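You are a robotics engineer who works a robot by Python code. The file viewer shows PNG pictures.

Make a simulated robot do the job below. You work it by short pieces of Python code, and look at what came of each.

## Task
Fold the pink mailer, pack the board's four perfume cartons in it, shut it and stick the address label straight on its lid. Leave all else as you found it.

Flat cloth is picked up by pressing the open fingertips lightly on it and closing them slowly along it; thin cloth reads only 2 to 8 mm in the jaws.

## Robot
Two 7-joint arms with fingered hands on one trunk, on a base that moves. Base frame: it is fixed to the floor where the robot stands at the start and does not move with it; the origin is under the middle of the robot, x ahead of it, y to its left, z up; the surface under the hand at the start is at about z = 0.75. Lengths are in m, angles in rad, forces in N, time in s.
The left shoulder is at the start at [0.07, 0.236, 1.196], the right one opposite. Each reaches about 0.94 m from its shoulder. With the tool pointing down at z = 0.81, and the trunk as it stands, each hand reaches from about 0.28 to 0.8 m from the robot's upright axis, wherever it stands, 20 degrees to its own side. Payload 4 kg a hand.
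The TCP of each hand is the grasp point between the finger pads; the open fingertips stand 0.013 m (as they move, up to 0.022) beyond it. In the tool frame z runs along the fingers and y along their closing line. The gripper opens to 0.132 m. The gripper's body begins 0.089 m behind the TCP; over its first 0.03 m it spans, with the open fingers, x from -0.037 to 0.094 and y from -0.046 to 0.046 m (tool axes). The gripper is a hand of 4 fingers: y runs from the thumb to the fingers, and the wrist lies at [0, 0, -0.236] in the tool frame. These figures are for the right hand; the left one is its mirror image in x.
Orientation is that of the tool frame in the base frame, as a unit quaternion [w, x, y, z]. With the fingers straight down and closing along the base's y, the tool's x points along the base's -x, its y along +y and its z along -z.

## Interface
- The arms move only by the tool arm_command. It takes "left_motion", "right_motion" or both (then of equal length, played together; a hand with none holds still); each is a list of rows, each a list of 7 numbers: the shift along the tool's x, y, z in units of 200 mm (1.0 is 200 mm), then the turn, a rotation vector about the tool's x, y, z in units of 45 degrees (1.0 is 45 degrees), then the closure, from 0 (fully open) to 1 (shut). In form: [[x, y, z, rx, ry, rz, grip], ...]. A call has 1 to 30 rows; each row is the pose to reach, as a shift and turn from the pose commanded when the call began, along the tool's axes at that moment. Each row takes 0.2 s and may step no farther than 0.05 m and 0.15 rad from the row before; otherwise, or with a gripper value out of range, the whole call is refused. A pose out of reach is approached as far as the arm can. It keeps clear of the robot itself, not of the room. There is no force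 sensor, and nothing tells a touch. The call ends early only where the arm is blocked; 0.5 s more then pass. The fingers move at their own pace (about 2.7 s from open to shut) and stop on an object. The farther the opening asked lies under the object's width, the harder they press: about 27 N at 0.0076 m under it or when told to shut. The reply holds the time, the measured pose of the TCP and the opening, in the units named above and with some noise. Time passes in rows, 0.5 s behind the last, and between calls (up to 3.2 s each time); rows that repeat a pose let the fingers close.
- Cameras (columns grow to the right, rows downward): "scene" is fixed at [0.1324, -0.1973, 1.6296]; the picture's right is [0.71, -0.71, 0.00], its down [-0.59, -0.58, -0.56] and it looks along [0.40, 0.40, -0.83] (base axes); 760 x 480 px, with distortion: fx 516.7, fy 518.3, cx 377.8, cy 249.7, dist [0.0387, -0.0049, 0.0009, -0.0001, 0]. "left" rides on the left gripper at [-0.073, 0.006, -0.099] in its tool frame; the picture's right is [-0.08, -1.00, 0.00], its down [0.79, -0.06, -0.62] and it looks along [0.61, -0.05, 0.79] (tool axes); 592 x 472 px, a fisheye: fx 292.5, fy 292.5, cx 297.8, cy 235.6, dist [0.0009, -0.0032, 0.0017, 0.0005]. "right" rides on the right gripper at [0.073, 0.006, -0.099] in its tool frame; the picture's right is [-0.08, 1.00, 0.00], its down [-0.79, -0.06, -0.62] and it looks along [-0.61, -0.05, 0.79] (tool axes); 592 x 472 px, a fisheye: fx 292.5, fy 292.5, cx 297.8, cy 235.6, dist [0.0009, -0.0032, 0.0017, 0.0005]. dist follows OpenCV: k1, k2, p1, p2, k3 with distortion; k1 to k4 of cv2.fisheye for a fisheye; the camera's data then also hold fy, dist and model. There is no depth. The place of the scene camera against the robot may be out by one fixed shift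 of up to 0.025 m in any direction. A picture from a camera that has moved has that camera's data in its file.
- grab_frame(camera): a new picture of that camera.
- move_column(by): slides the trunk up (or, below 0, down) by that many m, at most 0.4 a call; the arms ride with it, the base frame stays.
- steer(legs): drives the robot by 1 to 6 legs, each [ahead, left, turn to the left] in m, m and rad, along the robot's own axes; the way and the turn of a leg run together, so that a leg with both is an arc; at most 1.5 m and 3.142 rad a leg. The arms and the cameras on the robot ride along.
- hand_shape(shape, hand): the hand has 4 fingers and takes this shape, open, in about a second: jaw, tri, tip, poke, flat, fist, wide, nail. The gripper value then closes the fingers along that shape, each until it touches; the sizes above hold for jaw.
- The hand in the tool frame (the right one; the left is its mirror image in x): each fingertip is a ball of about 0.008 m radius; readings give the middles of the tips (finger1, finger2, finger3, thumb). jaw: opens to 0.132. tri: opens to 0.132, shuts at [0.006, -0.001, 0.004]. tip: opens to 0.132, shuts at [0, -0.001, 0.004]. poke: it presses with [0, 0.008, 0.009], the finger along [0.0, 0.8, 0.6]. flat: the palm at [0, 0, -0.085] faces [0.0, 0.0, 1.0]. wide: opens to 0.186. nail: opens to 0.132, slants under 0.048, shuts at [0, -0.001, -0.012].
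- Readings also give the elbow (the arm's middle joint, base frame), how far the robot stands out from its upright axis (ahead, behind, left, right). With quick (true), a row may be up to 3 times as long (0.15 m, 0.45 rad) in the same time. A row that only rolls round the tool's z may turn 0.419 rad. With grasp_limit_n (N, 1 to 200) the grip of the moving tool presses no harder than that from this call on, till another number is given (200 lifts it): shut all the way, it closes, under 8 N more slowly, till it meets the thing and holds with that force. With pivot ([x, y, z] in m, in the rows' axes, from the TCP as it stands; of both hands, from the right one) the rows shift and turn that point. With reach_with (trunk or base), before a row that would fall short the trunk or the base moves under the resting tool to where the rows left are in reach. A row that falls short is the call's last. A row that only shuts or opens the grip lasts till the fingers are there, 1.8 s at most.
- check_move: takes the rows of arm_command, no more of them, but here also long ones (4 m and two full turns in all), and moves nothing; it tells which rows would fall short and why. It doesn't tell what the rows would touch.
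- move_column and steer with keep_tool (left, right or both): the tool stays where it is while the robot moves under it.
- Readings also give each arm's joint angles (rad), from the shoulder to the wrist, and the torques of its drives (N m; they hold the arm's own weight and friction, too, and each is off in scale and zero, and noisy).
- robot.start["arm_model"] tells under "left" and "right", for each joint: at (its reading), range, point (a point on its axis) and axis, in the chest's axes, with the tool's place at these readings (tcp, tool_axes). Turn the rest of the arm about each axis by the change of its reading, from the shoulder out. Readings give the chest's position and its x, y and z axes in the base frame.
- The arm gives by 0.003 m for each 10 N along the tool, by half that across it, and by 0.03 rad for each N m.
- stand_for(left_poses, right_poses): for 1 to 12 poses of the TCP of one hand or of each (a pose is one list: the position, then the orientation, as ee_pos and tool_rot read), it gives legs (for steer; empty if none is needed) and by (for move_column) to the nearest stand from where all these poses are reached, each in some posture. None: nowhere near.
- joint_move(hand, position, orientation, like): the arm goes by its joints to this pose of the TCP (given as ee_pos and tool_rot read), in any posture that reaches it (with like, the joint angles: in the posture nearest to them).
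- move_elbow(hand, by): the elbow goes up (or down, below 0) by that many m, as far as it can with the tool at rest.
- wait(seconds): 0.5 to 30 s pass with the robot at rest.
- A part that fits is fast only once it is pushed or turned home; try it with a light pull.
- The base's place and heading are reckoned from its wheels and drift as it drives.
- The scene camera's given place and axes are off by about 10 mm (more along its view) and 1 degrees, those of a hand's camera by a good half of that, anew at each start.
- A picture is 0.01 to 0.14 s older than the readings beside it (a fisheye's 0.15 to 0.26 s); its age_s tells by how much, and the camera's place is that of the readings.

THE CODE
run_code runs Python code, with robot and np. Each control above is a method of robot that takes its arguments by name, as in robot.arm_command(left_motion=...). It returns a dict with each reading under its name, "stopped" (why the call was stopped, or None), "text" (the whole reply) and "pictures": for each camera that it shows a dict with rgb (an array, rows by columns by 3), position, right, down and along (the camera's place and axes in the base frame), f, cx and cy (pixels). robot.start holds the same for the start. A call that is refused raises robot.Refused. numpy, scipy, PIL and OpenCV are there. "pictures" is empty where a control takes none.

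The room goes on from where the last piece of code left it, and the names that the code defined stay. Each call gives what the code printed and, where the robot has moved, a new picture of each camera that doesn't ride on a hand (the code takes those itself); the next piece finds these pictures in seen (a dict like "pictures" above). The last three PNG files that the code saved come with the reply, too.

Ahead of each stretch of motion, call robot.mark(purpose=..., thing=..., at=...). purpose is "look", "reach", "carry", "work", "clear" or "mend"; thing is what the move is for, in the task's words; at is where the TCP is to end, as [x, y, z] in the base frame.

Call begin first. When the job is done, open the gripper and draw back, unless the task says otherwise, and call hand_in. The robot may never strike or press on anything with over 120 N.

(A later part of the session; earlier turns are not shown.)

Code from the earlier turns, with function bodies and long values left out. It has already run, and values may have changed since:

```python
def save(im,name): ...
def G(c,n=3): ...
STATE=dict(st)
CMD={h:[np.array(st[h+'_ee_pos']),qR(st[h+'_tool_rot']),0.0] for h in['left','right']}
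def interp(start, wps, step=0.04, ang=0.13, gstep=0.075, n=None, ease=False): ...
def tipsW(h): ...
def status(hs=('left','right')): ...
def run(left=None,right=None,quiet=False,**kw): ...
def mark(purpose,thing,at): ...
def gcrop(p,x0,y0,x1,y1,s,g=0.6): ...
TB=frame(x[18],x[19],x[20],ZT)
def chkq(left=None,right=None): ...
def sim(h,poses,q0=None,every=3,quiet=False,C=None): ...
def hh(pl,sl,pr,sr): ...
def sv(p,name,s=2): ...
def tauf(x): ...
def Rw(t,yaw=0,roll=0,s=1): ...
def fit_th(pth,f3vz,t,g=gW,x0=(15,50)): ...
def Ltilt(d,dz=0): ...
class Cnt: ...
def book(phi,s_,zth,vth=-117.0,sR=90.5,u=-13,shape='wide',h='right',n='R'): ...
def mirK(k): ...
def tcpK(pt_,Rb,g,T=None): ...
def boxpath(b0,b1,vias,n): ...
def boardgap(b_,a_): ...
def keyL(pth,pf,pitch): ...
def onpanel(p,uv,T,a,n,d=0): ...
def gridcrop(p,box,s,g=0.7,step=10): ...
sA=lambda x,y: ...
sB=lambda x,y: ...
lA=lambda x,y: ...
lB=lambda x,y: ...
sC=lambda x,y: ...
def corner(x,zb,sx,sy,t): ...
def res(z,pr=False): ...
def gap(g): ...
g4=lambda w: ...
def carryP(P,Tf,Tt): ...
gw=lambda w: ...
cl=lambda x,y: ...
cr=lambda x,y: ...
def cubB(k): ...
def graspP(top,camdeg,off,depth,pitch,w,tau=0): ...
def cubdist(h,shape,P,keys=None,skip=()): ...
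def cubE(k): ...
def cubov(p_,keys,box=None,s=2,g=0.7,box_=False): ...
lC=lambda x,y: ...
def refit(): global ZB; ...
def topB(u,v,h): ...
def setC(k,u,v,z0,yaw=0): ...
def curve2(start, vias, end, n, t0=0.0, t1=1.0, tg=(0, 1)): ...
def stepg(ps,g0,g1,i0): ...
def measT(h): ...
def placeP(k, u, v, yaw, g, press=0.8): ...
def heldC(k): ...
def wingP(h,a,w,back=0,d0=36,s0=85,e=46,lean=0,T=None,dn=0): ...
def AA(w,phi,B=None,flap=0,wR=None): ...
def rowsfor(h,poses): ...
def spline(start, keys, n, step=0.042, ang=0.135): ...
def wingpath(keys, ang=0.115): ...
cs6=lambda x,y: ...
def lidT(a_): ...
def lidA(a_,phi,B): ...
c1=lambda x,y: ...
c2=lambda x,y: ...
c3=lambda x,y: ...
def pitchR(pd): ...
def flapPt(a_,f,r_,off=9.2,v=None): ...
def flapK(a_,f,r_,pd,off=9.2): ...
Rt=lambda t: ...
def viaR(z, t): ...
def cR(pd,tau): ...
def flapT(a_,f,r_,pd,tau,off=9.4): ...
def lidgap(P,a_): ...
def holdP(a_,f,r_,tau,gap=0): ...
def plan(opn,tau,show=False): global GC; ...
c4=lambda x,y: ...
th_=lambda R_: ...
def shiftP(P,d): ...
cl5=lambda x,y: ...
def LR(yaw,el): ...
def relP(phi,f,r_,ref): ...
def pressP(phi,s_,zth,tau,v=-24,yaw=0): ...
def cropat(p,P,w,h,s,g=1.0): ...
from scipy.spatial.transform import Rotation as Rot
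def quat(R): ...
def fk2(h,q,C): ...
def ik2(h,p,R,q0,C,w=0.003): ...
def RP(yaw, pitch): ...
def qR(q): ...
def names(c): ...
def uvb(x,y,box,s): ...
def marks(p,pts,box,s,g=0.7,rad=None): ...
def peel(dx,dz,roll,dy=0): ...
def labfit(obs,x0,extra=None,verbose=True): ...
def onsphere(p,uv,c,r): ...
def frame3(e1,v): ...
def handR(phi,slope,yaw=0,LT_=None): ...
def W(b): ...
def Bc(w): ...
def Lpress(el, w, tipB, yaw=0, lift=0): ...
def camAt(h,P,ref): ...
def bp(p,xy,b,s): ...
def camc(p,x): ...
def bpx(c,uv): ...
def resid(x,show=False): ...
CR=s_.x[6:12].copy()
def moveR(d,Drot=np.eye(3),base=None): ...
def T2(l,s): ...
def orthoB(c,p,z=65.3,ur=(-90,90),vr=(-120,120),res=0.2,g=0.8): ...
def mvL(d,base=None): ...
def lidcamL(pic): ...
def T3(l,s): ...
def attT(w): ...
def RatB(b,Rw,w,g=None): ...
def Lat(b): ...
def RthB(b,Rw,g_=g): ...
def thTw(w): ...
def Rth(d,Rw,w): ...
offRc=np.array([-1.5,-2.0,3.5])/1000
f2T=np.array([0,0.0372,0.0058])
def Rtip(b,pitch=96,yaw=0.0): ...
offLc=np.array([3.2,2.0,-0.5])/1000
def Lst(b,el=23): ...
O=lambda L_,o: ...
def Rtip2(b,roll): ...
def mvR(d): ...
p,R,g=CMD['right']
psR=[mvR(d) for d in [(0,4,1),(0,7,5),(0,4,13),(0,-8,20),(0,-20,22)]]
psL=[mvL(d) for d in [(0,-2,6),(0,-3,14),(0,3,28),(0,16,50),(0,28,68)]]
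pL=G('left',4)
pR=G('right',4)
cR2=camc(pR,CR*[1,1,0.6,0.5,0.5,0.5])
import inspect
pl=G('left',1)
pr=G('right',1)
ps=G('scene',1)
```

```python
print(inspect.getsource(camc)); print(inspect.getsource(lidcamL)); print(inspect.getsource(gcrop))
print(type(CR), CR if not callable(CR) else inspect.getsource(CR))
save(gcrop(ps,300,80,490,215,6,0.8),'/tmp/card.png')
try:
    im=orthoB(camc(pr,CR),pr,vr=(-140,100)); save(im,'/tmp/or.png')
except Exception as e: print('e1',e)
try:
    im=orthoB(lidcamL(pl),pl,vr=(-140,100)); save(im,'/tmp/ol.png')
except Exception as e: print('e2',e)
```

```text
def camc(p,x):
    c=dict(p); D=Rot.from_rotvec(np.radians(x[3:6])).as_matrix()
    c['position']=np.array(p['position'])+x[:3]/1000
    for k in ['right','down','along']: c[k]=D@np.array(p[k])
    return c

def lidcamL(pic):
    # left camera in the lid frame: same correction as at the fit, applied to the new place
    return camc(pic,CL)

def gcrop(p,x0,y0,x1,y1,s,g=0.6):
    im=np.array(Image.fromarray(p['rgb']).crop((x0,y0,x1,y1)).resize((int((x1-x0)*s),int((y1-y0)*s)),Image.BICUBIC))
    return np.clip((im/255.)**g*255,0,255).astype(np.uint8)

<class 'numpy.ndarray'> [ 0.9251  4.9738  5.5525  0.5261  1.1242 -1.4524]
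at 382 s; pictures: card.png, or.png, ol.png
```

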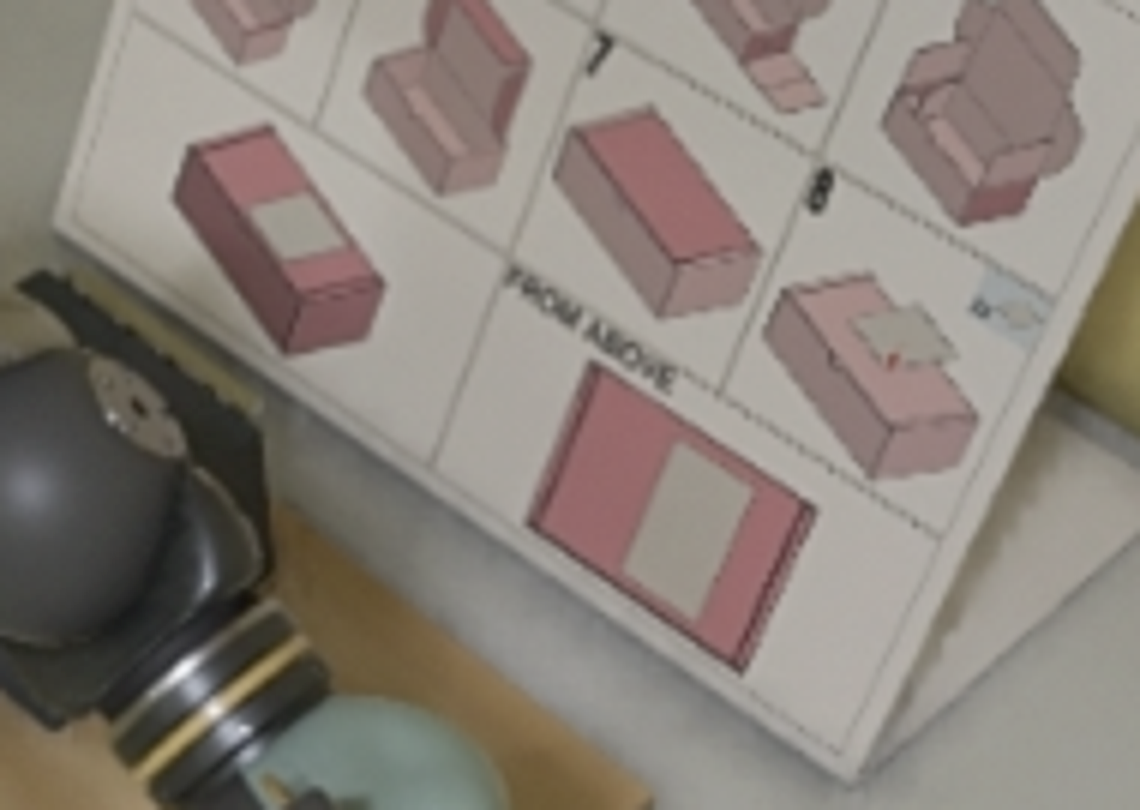

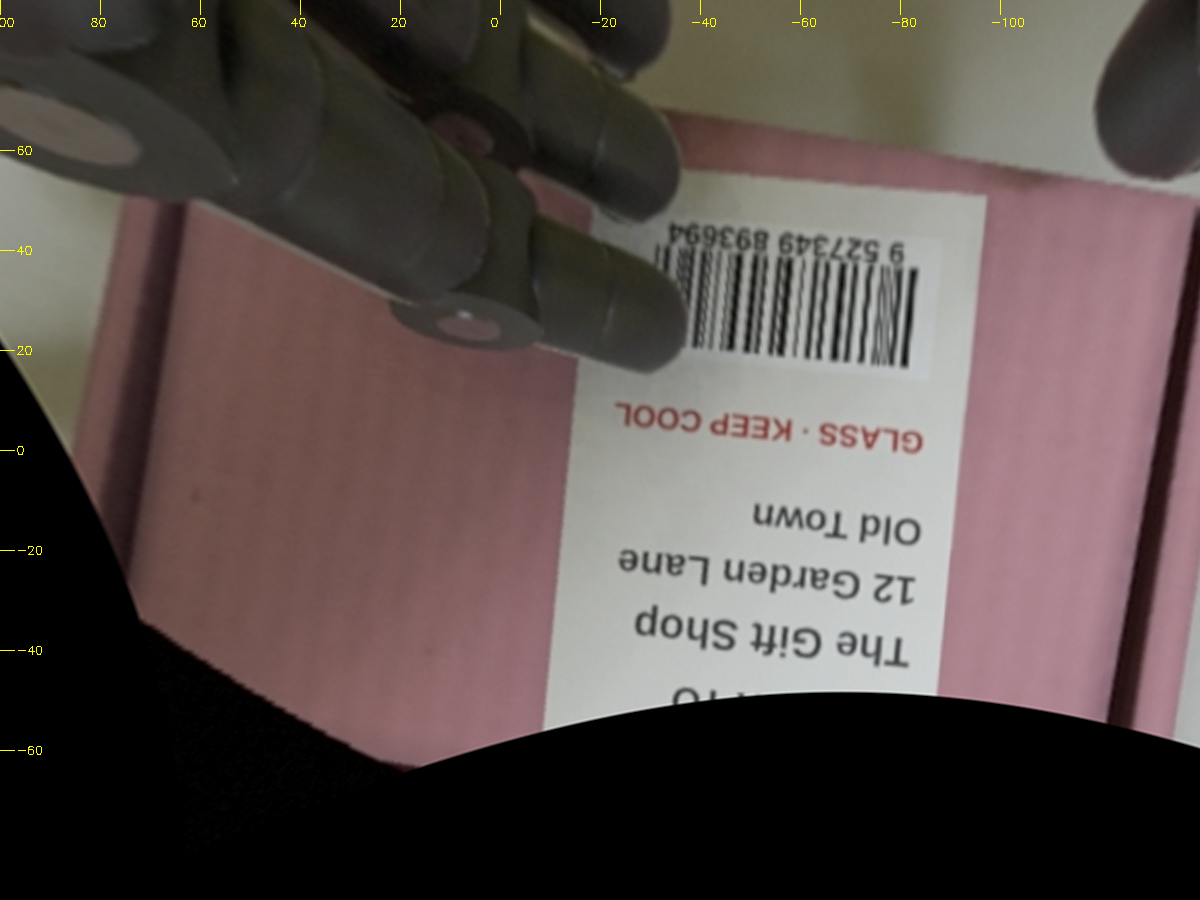

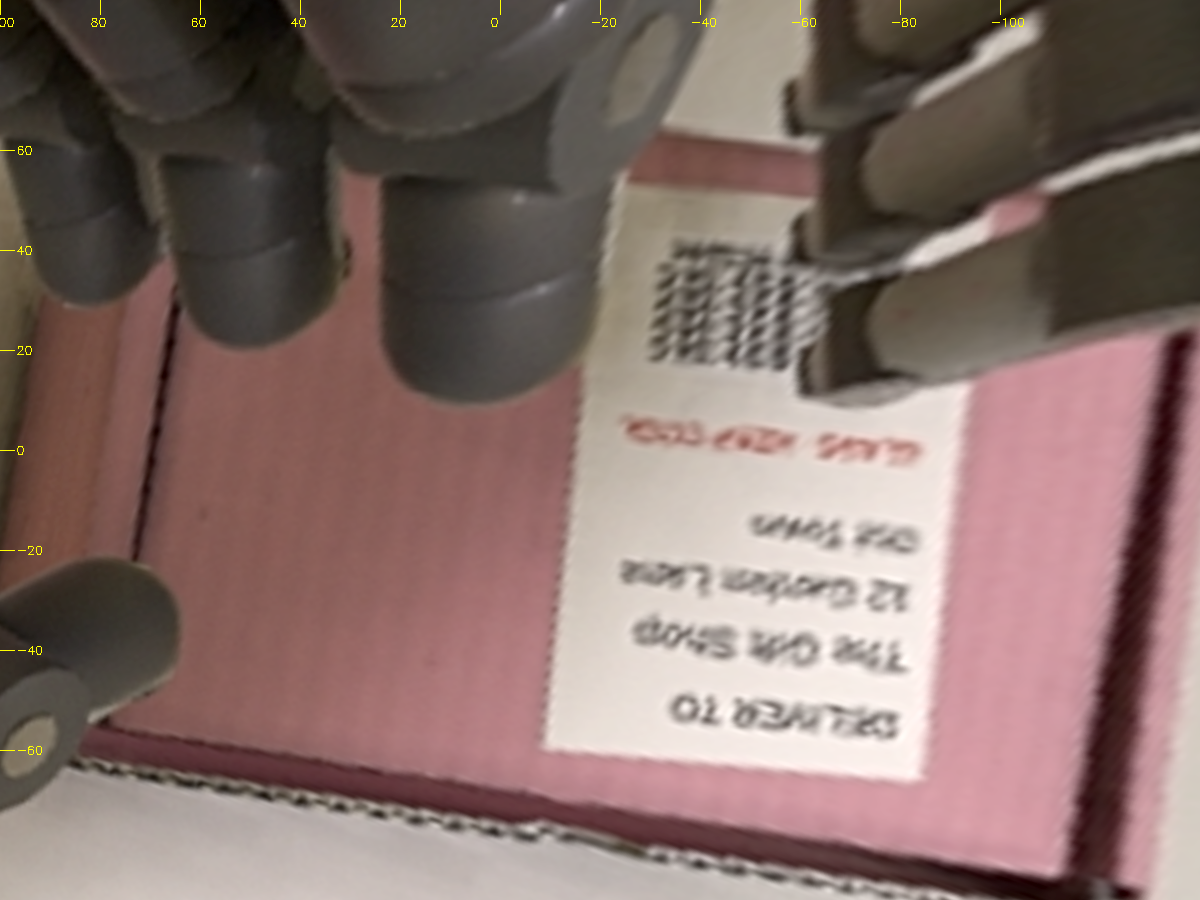

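```python
def Rd(b,roll=1.2,yaw=4.5):
    Rw=TB[:3,:3]@Rot.from_rotvec([0,-np.radians(roll),0]).as_matrix()@RP(yaw,96); return (W(b)-offRc-Rw@f2T,Rw,g)
k=Rd((28,-47,80))
print(np.degrees(Rot.from_matrix(k[1]@CMD['right'][1].T).as_rotvec()), Bc(k[0]), Bc(CMD['right'][0]))
# predicted tips
tT=(tipsW('right')-np.array(STATE['right_ee_pos']))@qR(STATE['right_tool_rot'])
print(np.round(tT*1000,1))
print(np.round([Bc(k[0]+offRc+k[1]@t) for t in tT],1))
P=[Rd((28,-47,z)) for z in (84,76,71,69,69)]
P=interp(CMD['right'],[P[0]+(2,)])+P[1:]
print(chkq(right=P))
```

```text
[ 0.1715 -0.0097 -8.1982] [ 26.3282 -81.1964  86.0948] [ 36.5305 -71.7328 102.4037]
[[ 23.1  37.3   4.2]
 [ -0.5  36.3   5.4]
 [-22.2  38.    5.1]
 [  0.2 -39.2   4.5]]
[[   5.   -44.9   81.1]
 [  28.4  -47.9   80.5]
 [  50.2  -47.9   81.1]
 [  21.7 -122.6   89.1]]
every row is in reach
at 382 s; pictures: scene
```

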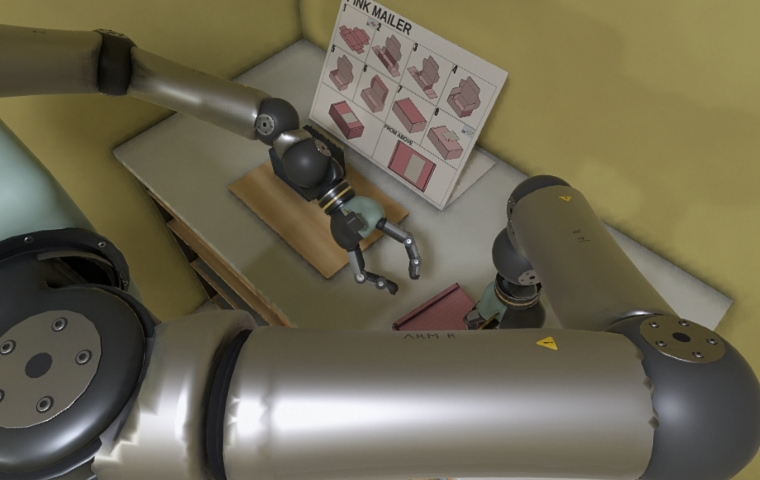

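```python
P=[Rd((27,-47,z)) for z in (84,76,71,69)]
P=interp(CMD['right'],[P[0]+(2,)])+P[1:]
mark('work','address label',P[-1][0])
r=run(right=P)
pl=G('left',1); pr=G('right',1)
sv(pl,'/tmp/l.png'); sv(pr,'/tmp/r.png')
```

```text
["right joints allow a turn about the tool's z of: [2.094, -4.014]"]
t 383.4
right B [ 23.4 -85.3  80.3] dev [-2.  -4.1  5.2] rot dev [ 1.2 -0.6  0.3] w 0.0572 g 0.686
   tips [[3.8, -48.5, 71.8], [26.6, -49.7, 72.9], [49.3, -51.5, 73.6], [20.2, -124.6, 79.0]]
   q [1.585, 0.92, -2.096, 1.747, -1.11, -0.154, 0.939] tau [14.39, 0.1, 5.67, -1.43, 0.58, -0.53, 0.05]
at 383 s; pictures: scene, l.png, r.png
```

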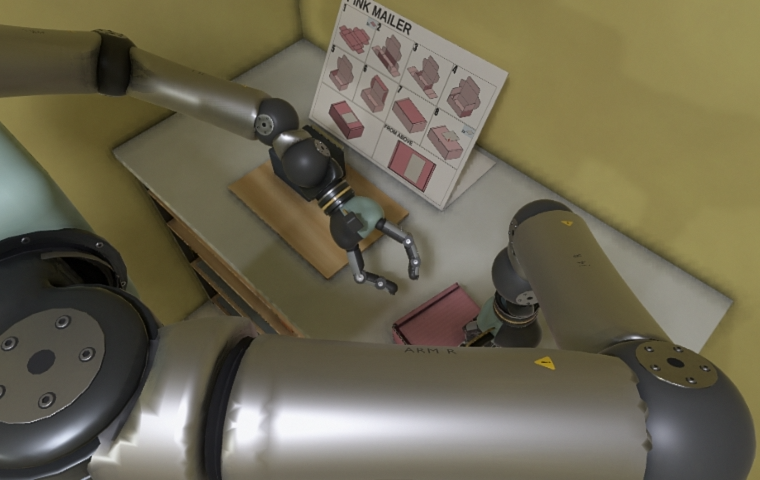

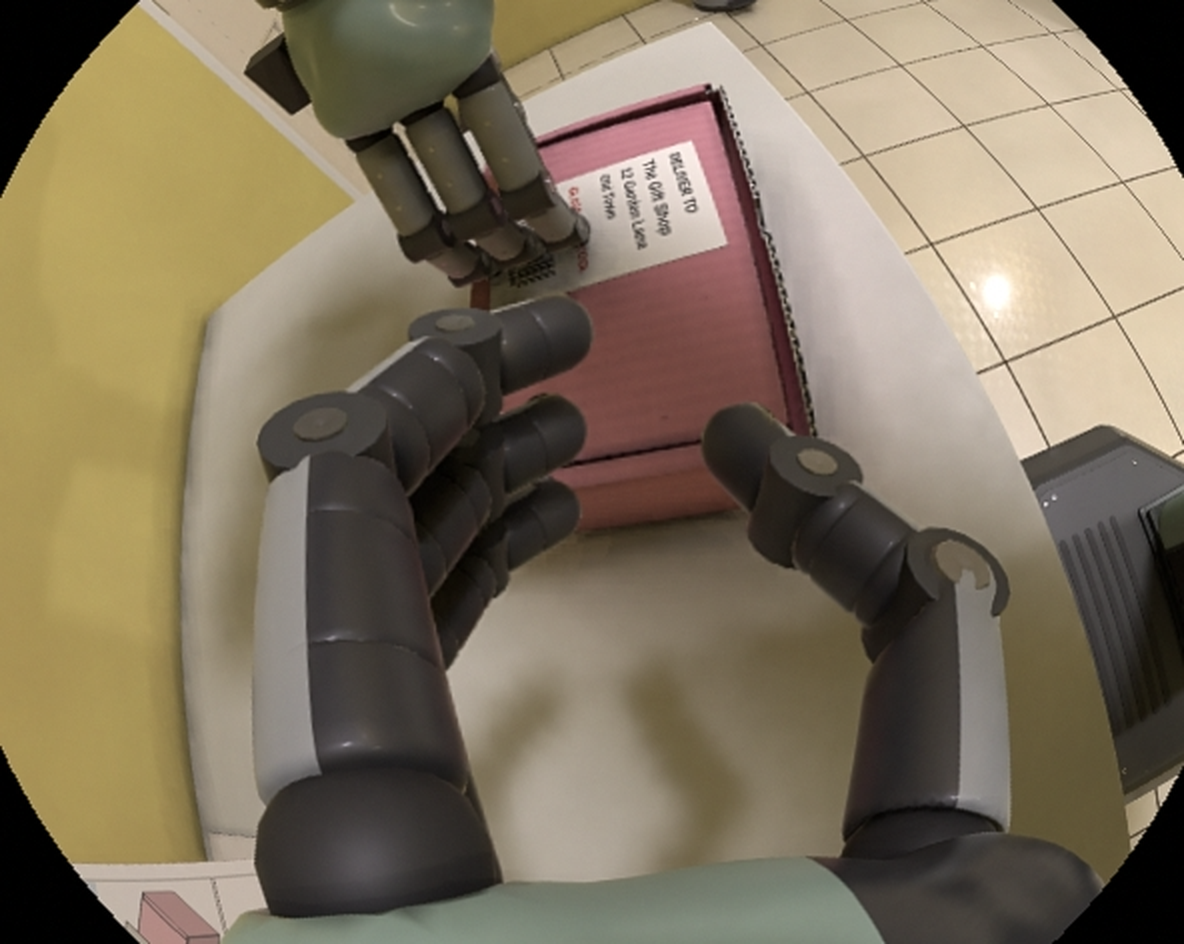

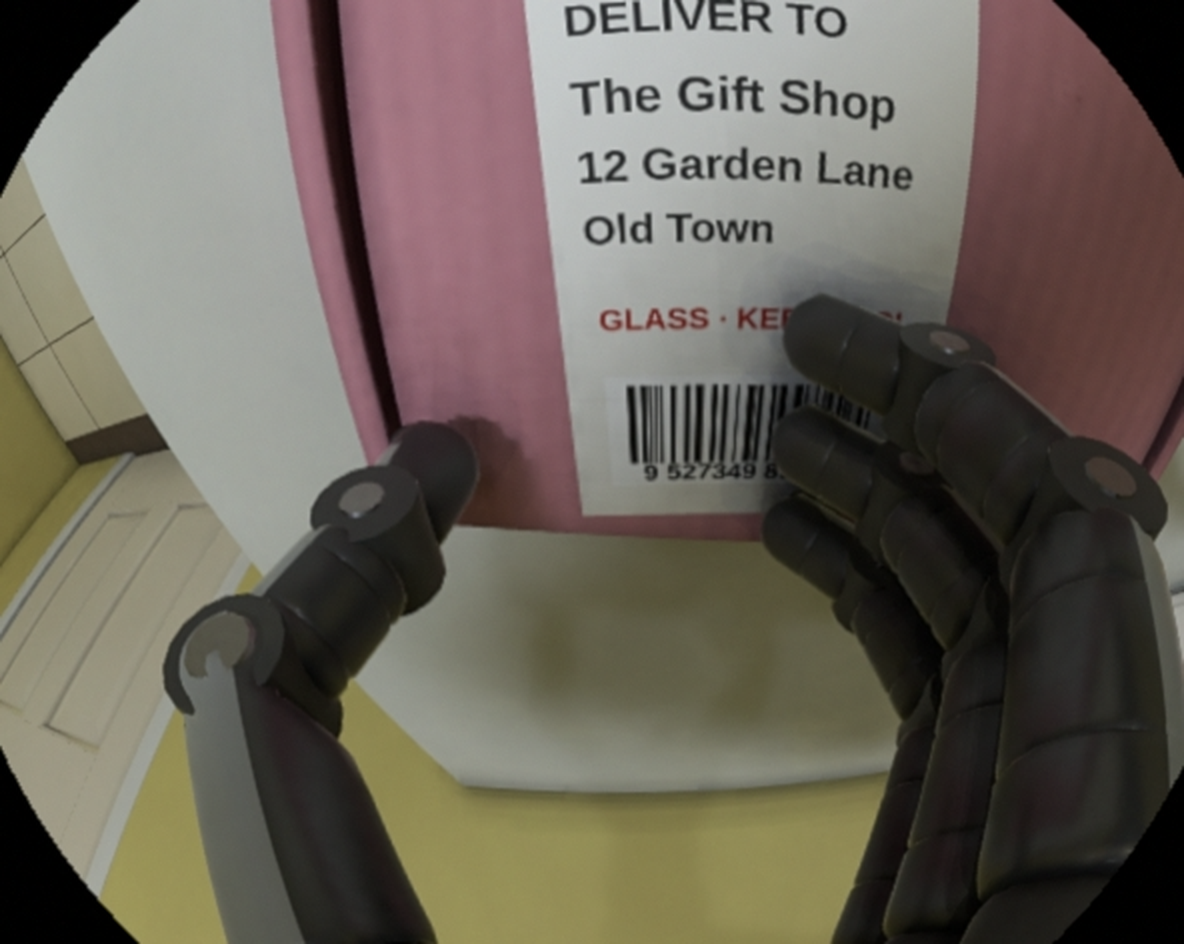

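```python
P=[Rd((27,-47,79)),Rd((26.3,-56,83)),Rd((25.7,-64,80)),Rd((25.7,-64,72)),Rd((25.7,-64,69)),Rd((25.7,-64,68.8)),
   Rd((25.7,-64,79)),Rd((25,-73,83)),Rd((24.4,-82,80)),Rd((24.4,-82,72)),Rd((24.4,-82,68.8))]
print(chkq(right=P))
mark('work','address label',P[-1][0])
r=run(right=P)
pl=G('left',1); pr=G('right',1)
sv(pl,'/tmp/l.png'); sv(pr,'/tmp/r.png')
```

```text
every row is in reach
["right joints allow a turn about the tool's z of: [2.269, -4.014]"]
t 386.1
right B [  22.1 -119.4   81.5] dev [-0.7 -3.2  6.6] rot dev [ 0.9 -0.5  0. ] w 0.0569 g 0.686
   tips [[2.6, -82.5, 72.9], [25.5, -83.9, 73.9], [47.5, -86.0, 74.8], [18.8, -158.7, 80.4]]
   q [1.621, 0.986, -2.142, 1.735, -1.089, -0.133, 0.86] tau [13.2, 0.54, 4.96, -0.69, 0.32, -0.48, -0.04]
at 386 s; pictures: scene, l.png, r.png
```

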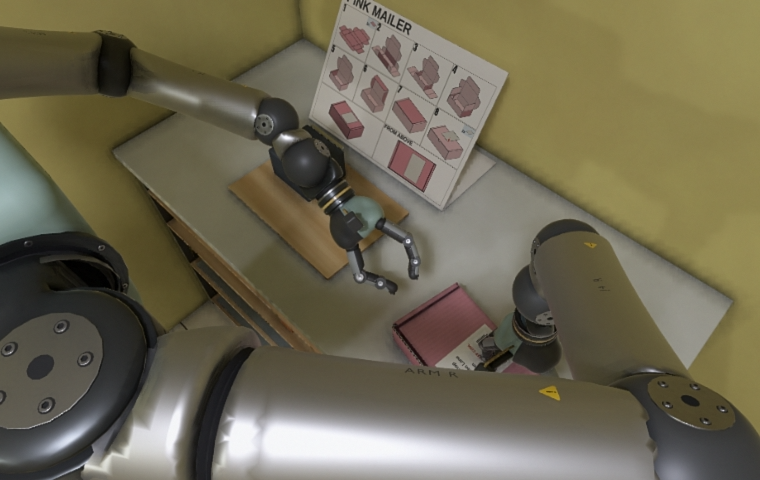

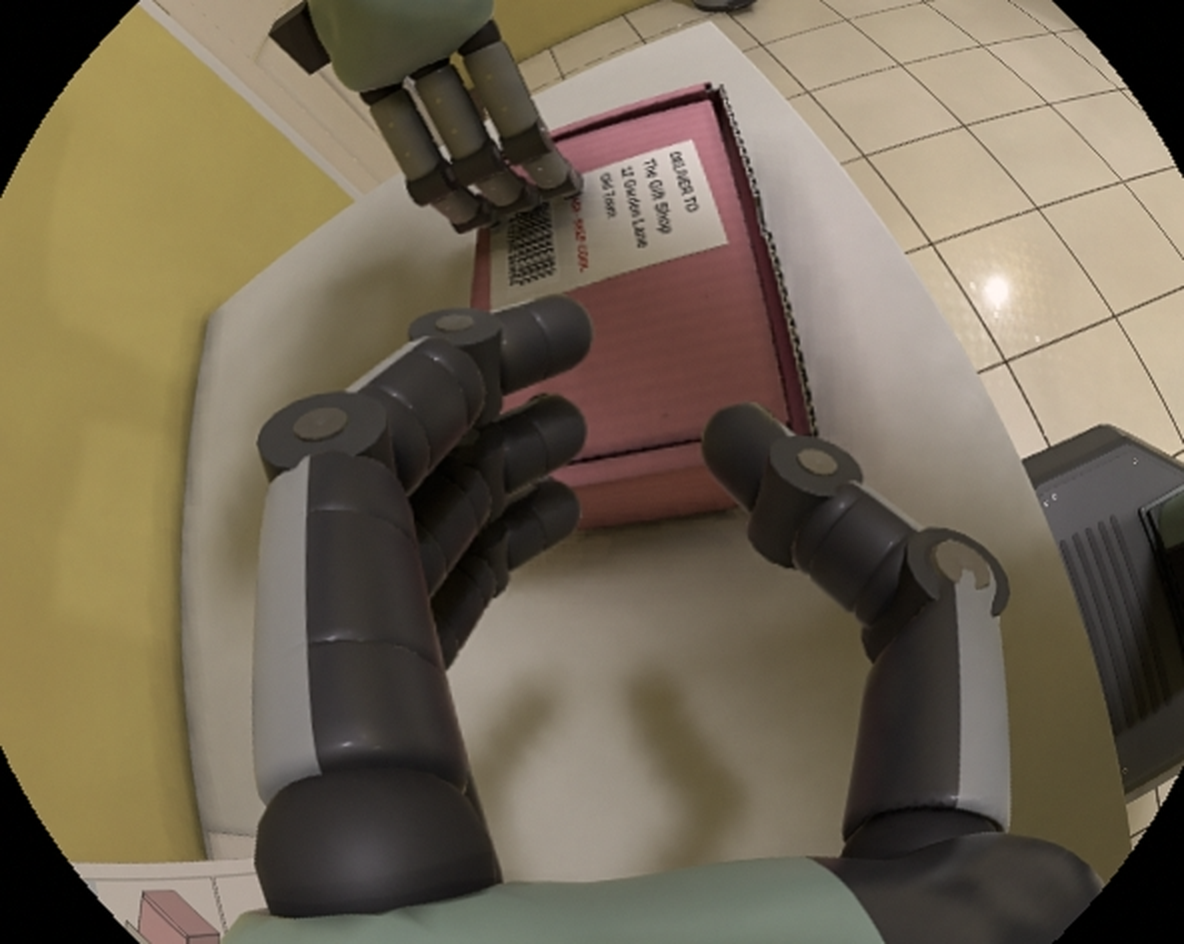

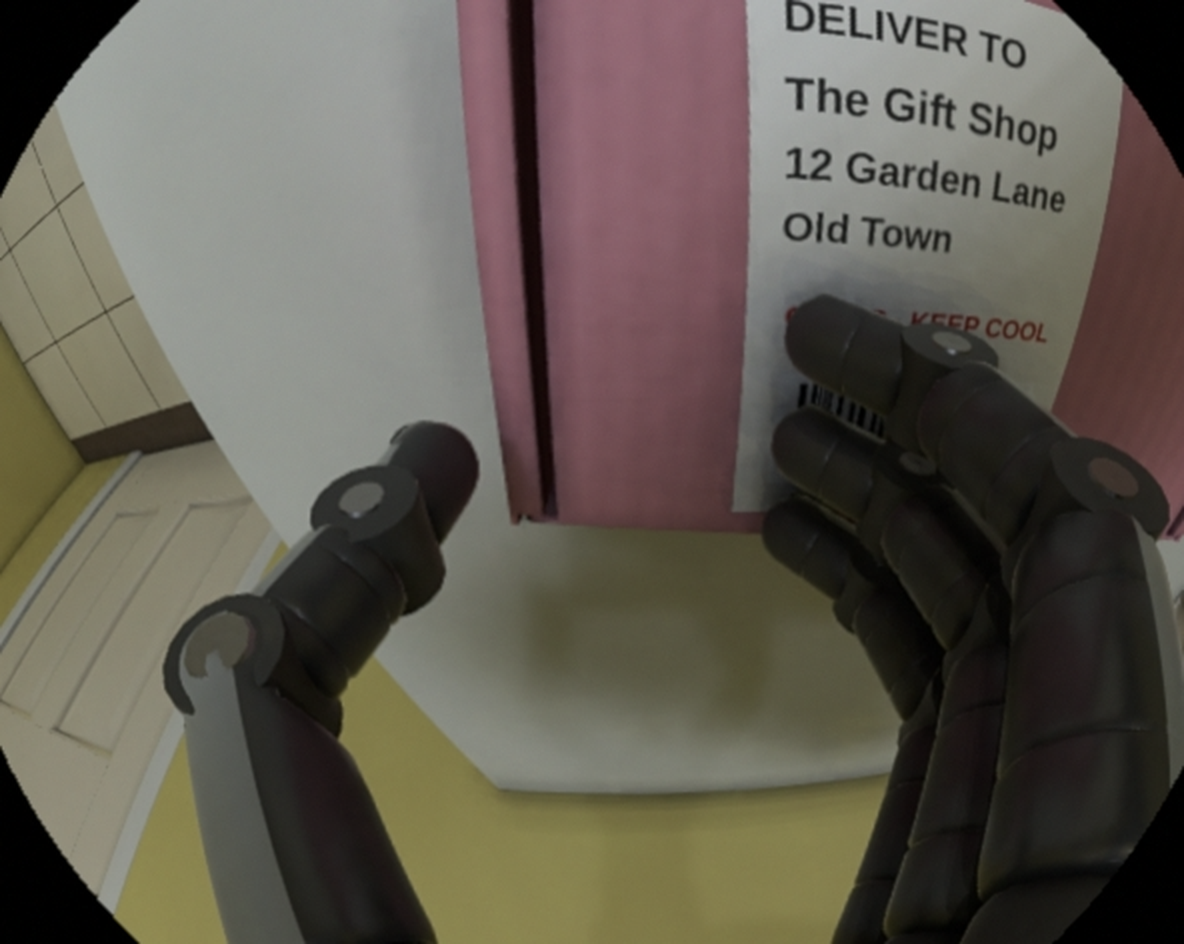

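```python
p0,R0_,g0=CMD['right']
up=np.array([0,0,1.])
keys=[(p0+up*0.02,R0_,g0),(p0+up*0.06+np.array([0,-0.008,0]),R0_,g0-0.08),(np.array([0.455,-0.27,0.975]),RP(10,68),0.0)]
PR=interp(CMD['right'],[keys[0]+(1,)])+spline(keys[0],keys[1:],9)
pl0,Rl0,gl0=CMD['left']
PL=spline(CMD['left'],[(pl0+np.array([-0.005,0.02,0.035]),Rl0,gl0-0.25),(np.array([0.435,0.135,0.99]),LR(0,42),0.0)],10)
print(len(PR),len(PL)); print(np.round(LR(0,42),2), np.round(Rl0,2))
print(sim('right',PR)); print(sim('left',PL)); print(chkq(PL,PR))
```

```text
10 10
[[ 0.    1.    0.  ]
 [ 0.67  0.   -0.74]
 [-0.74  0.   -0.67]] [[ 0.5   0.87  0.01]
 [ 0.44 -0.24 -0.87]
 [-0.75  0.43 -0.5 ]]
0 [ 1.57  0.99 -2.01  1.73 -1.2  -0.15  0.87] 0.0 elbow [ 0.28 -0.29  1.28]
3 [ 1.68  1.11 -1.97  1.78 -1.28 -0.05  0.8 ] 0.0 elbow [ 0.25 -0.31  1.3 ]
6 [ 1.74  1.3  -1.9   1.73 -1.29  0.16  0.59] 0.0 elbow [ 0.19 -0.34  1.31]
9 [ 1.76  1.41 -1.87  1.53 -1.35  0.4   0.3 ] 0.0 elbow [ 0.15 -0.35  1.3 ]
(array([ 1.7585,  1.4136, -1.8682,  1.5252, -1.3494,  0.401 ,  0.3037]), np.float64(6.218830589650517e-16), np.float64(0.11671981661026654))
0 [ 0.89  0.51 -1.37  1.77 -0.59 -0.02  1.93] 0.0 elbow [0.32 0.6  1.1 ]
3 [ 0.89  0.57 -1.24  1.9  -0.76 -0.09  2.14] 0.0 elbow [0.32 0.62 1.11]
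6 [ 0.89  0.57 -1.1   1.97 -0.95 -0.15  2.43] 0.0 elbow [0.32 0.62 1.11]
9 [ 0.91  0.55 -1.04  1.99 -1.11 -0.16  2.69] 0.0 elbow [0.33 0.61 1.12]
(array([ 0.9074,  0.5478, -1.0374,  1.9885, -1.1095, -0.1578,  2.6851]), np.float64(6.354126558606836e-16), np.float64(0.3168382596563091))
every row is in reach
at 386 s; pictures: scene
```

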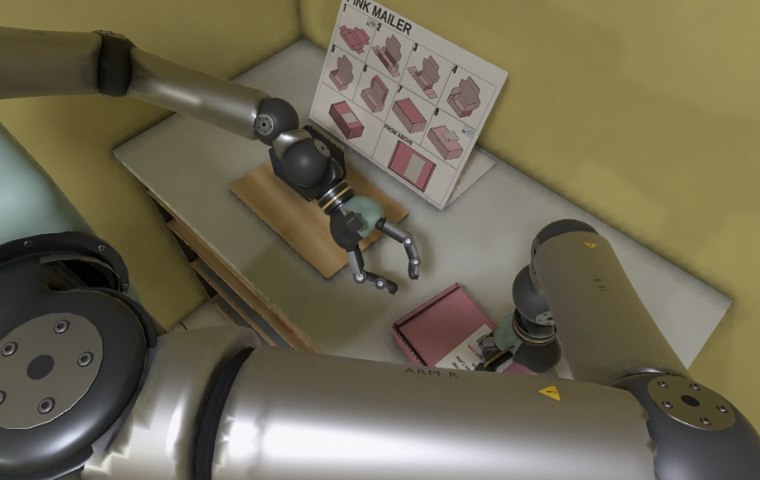

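```python
PL=spline(CMD['left'],[(pl0+np.array([-0.005,0.02,0.035]),Rl0,gl0-0.25),(np.array([0.435,0.13,0.985]),Rl0,0.0)],11)
keys=[(p0+up*0.02,R0_,g0),(p0+up*0.06+np.array([0,-0.008,0]),R0_,g0-0.08),(np.array([0.455,-0.27,0.975]),RP(8,72),0.0)]
PR=interp(CMD['right'],[keys[0]+(1,)])+spline(keys[0],keys[1:],10)
print(chkq(PL,PR))
mark('clear','pink mailer',PR[-1][0])
r=run(left=PL,right=PR)
pl=G('left',1); pr=G('right',1); ps=G('scene',1)
sv(pl,'/tmp/l.png'); sv(pr,'/tmp/r.png'); sv(ps,'/tmp/s.png')
```

```text
every row is in reach
["left joints allow a turn about the tool's z of: [5.411, -1.047]", "right joints allow a turn about the tool's z of: [2.618, -3.316]"]
t 388.9
left B [-38.9 170.1 233. ] dev [ 0.8 -2.7 -0.1] rot dev [ 0.4  0.1 -0. ] w 0.0867 g 0.0
   tips [[-1.5, 144.7, 271.0], [8.2, 154.6, 254.2], [20.4, 165.7, 236.6], [-85.7, 177.3, 207.6]]
   q [0.967, 0.693, -1.307, 2.0, -0.663, -0.002, 2.065] tau [15.44, 0.1, 7.59, 3.8, 1.53, 0.39, -0.05]
right B [  -0.7 -228.9  225.8] dev [-3.5 -3.4  2.7] rot dev [ 0.2 -0.3 -0.3] w 0.1125 g 0.0
   tips [[-16.8, -160.9, 242.4], [5.3, -162.5, 242.2], [27.7, -164.9, 242.0], [-5.7, -291.8, 201.1]]
   q [1.874, 1.421, -1.981, 1.576, -1.358, 0.347, 0.307] tau [13.99, -5.17, 9.39, -0.92, 0.23, 0.46, -0.16]
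at 390 s; pictures: scene, l.png, r.png, s.png
```

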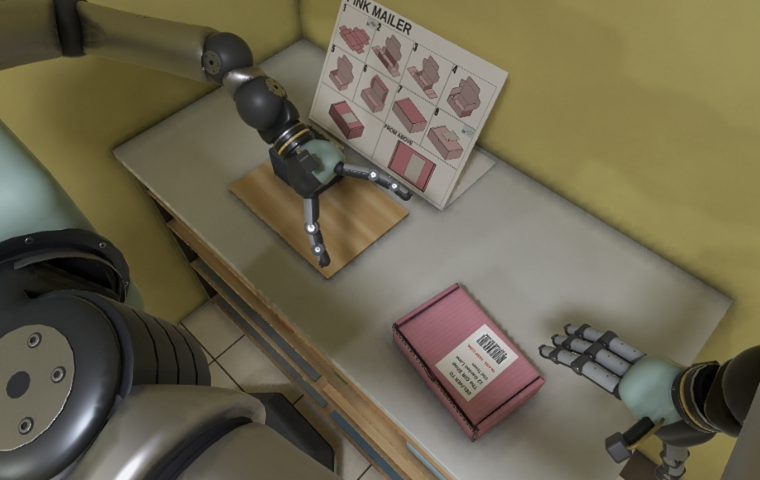

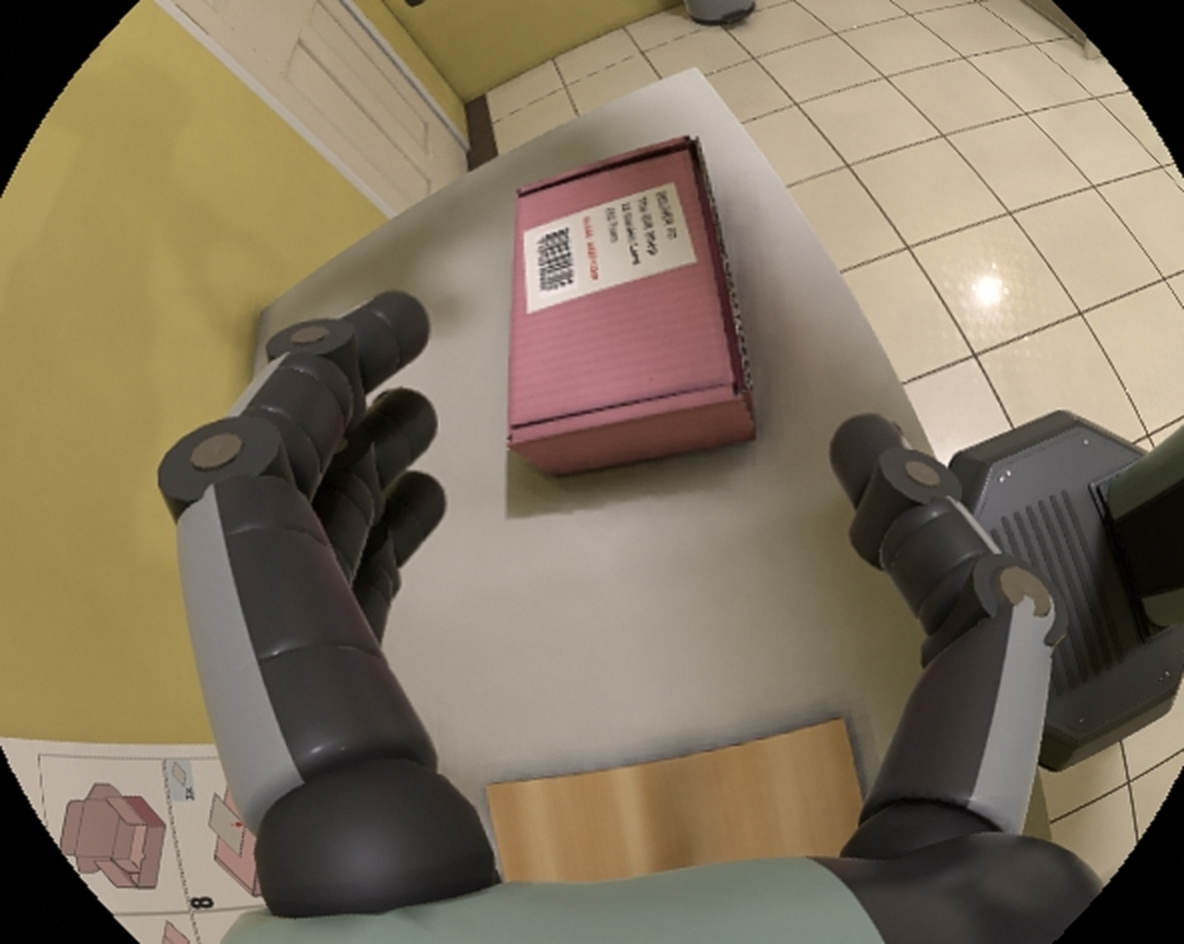

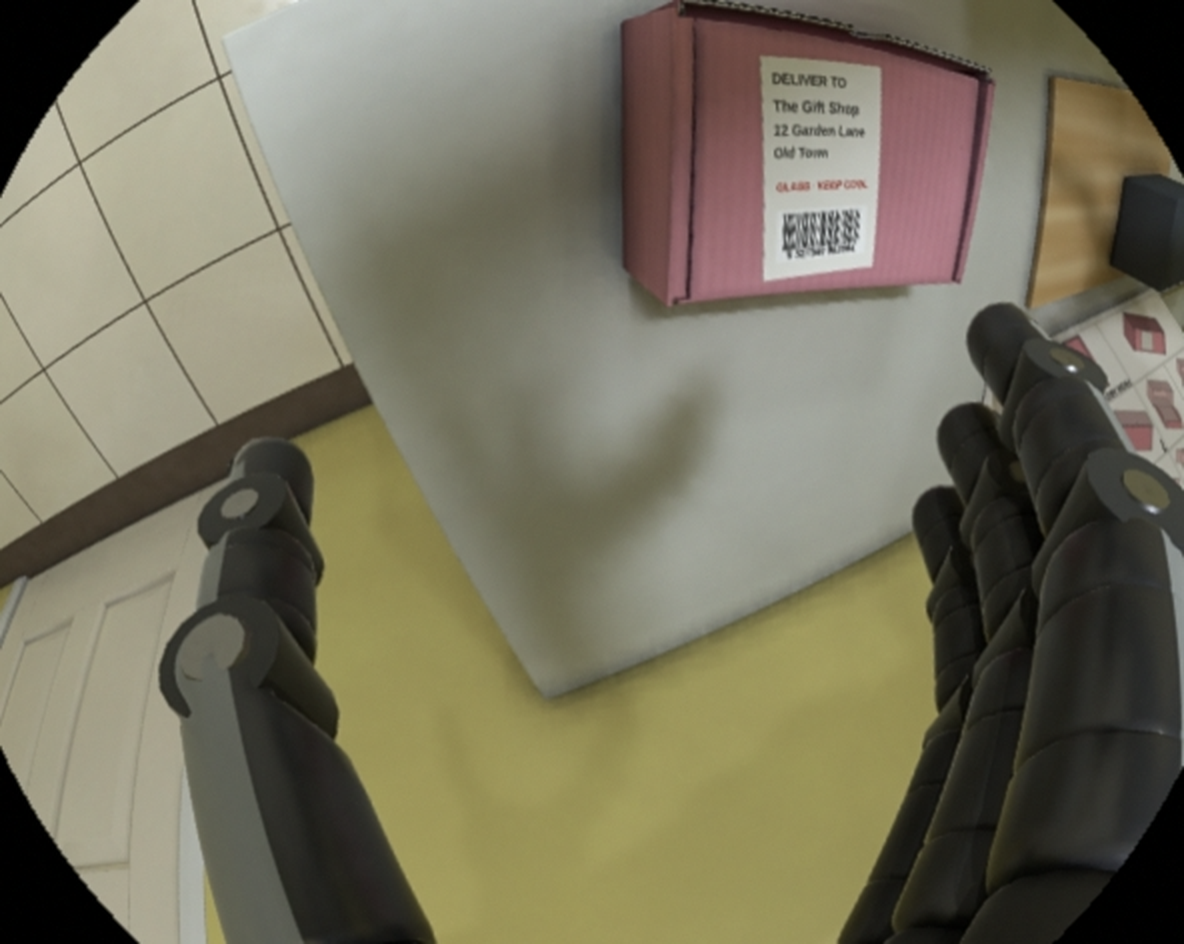

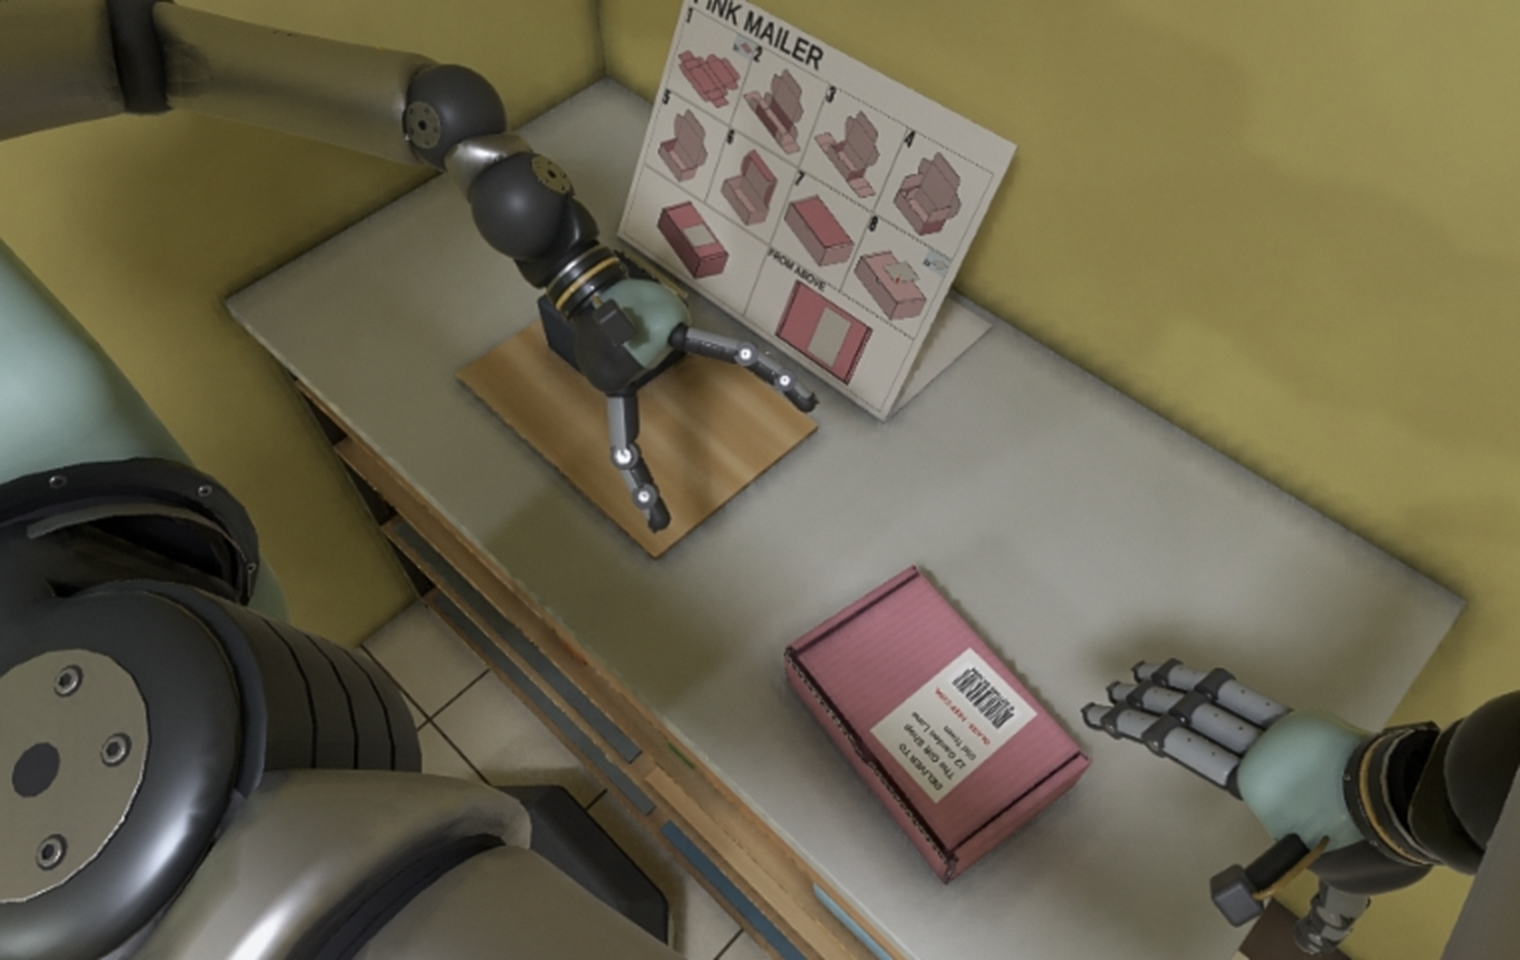

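```python
ps=G('scene',6); pr=G('right',4); pl=G('left',4)
a=gcrop(ps,380,270,560,450,5,0.75); 
b=gcrop(pr,300,0,510,170,5,0.8)
c=gcrop(pl,240,55,390,250,4.6,0.8)
H=max(a.shape[0],b.shape[0],c.shape[0]); pad=lambda x: np.pad(x,((0,H-x.shape[0]),(0,0),(0,0)))
save(np.hstack([pad(a),pad(c)]),'/tmp/a.png'); save(b,'/tmp/b.png')
s0=robot.start['pictures']['scene']['rgb']
save(np.vstack([np.asarray(s0),np.asarray(ps['rgb']).astype(np.uint8)]),'/tmp/cmp.png')
```

```text
at 390 s; pictures: a.png, b.png, cmp.png
```

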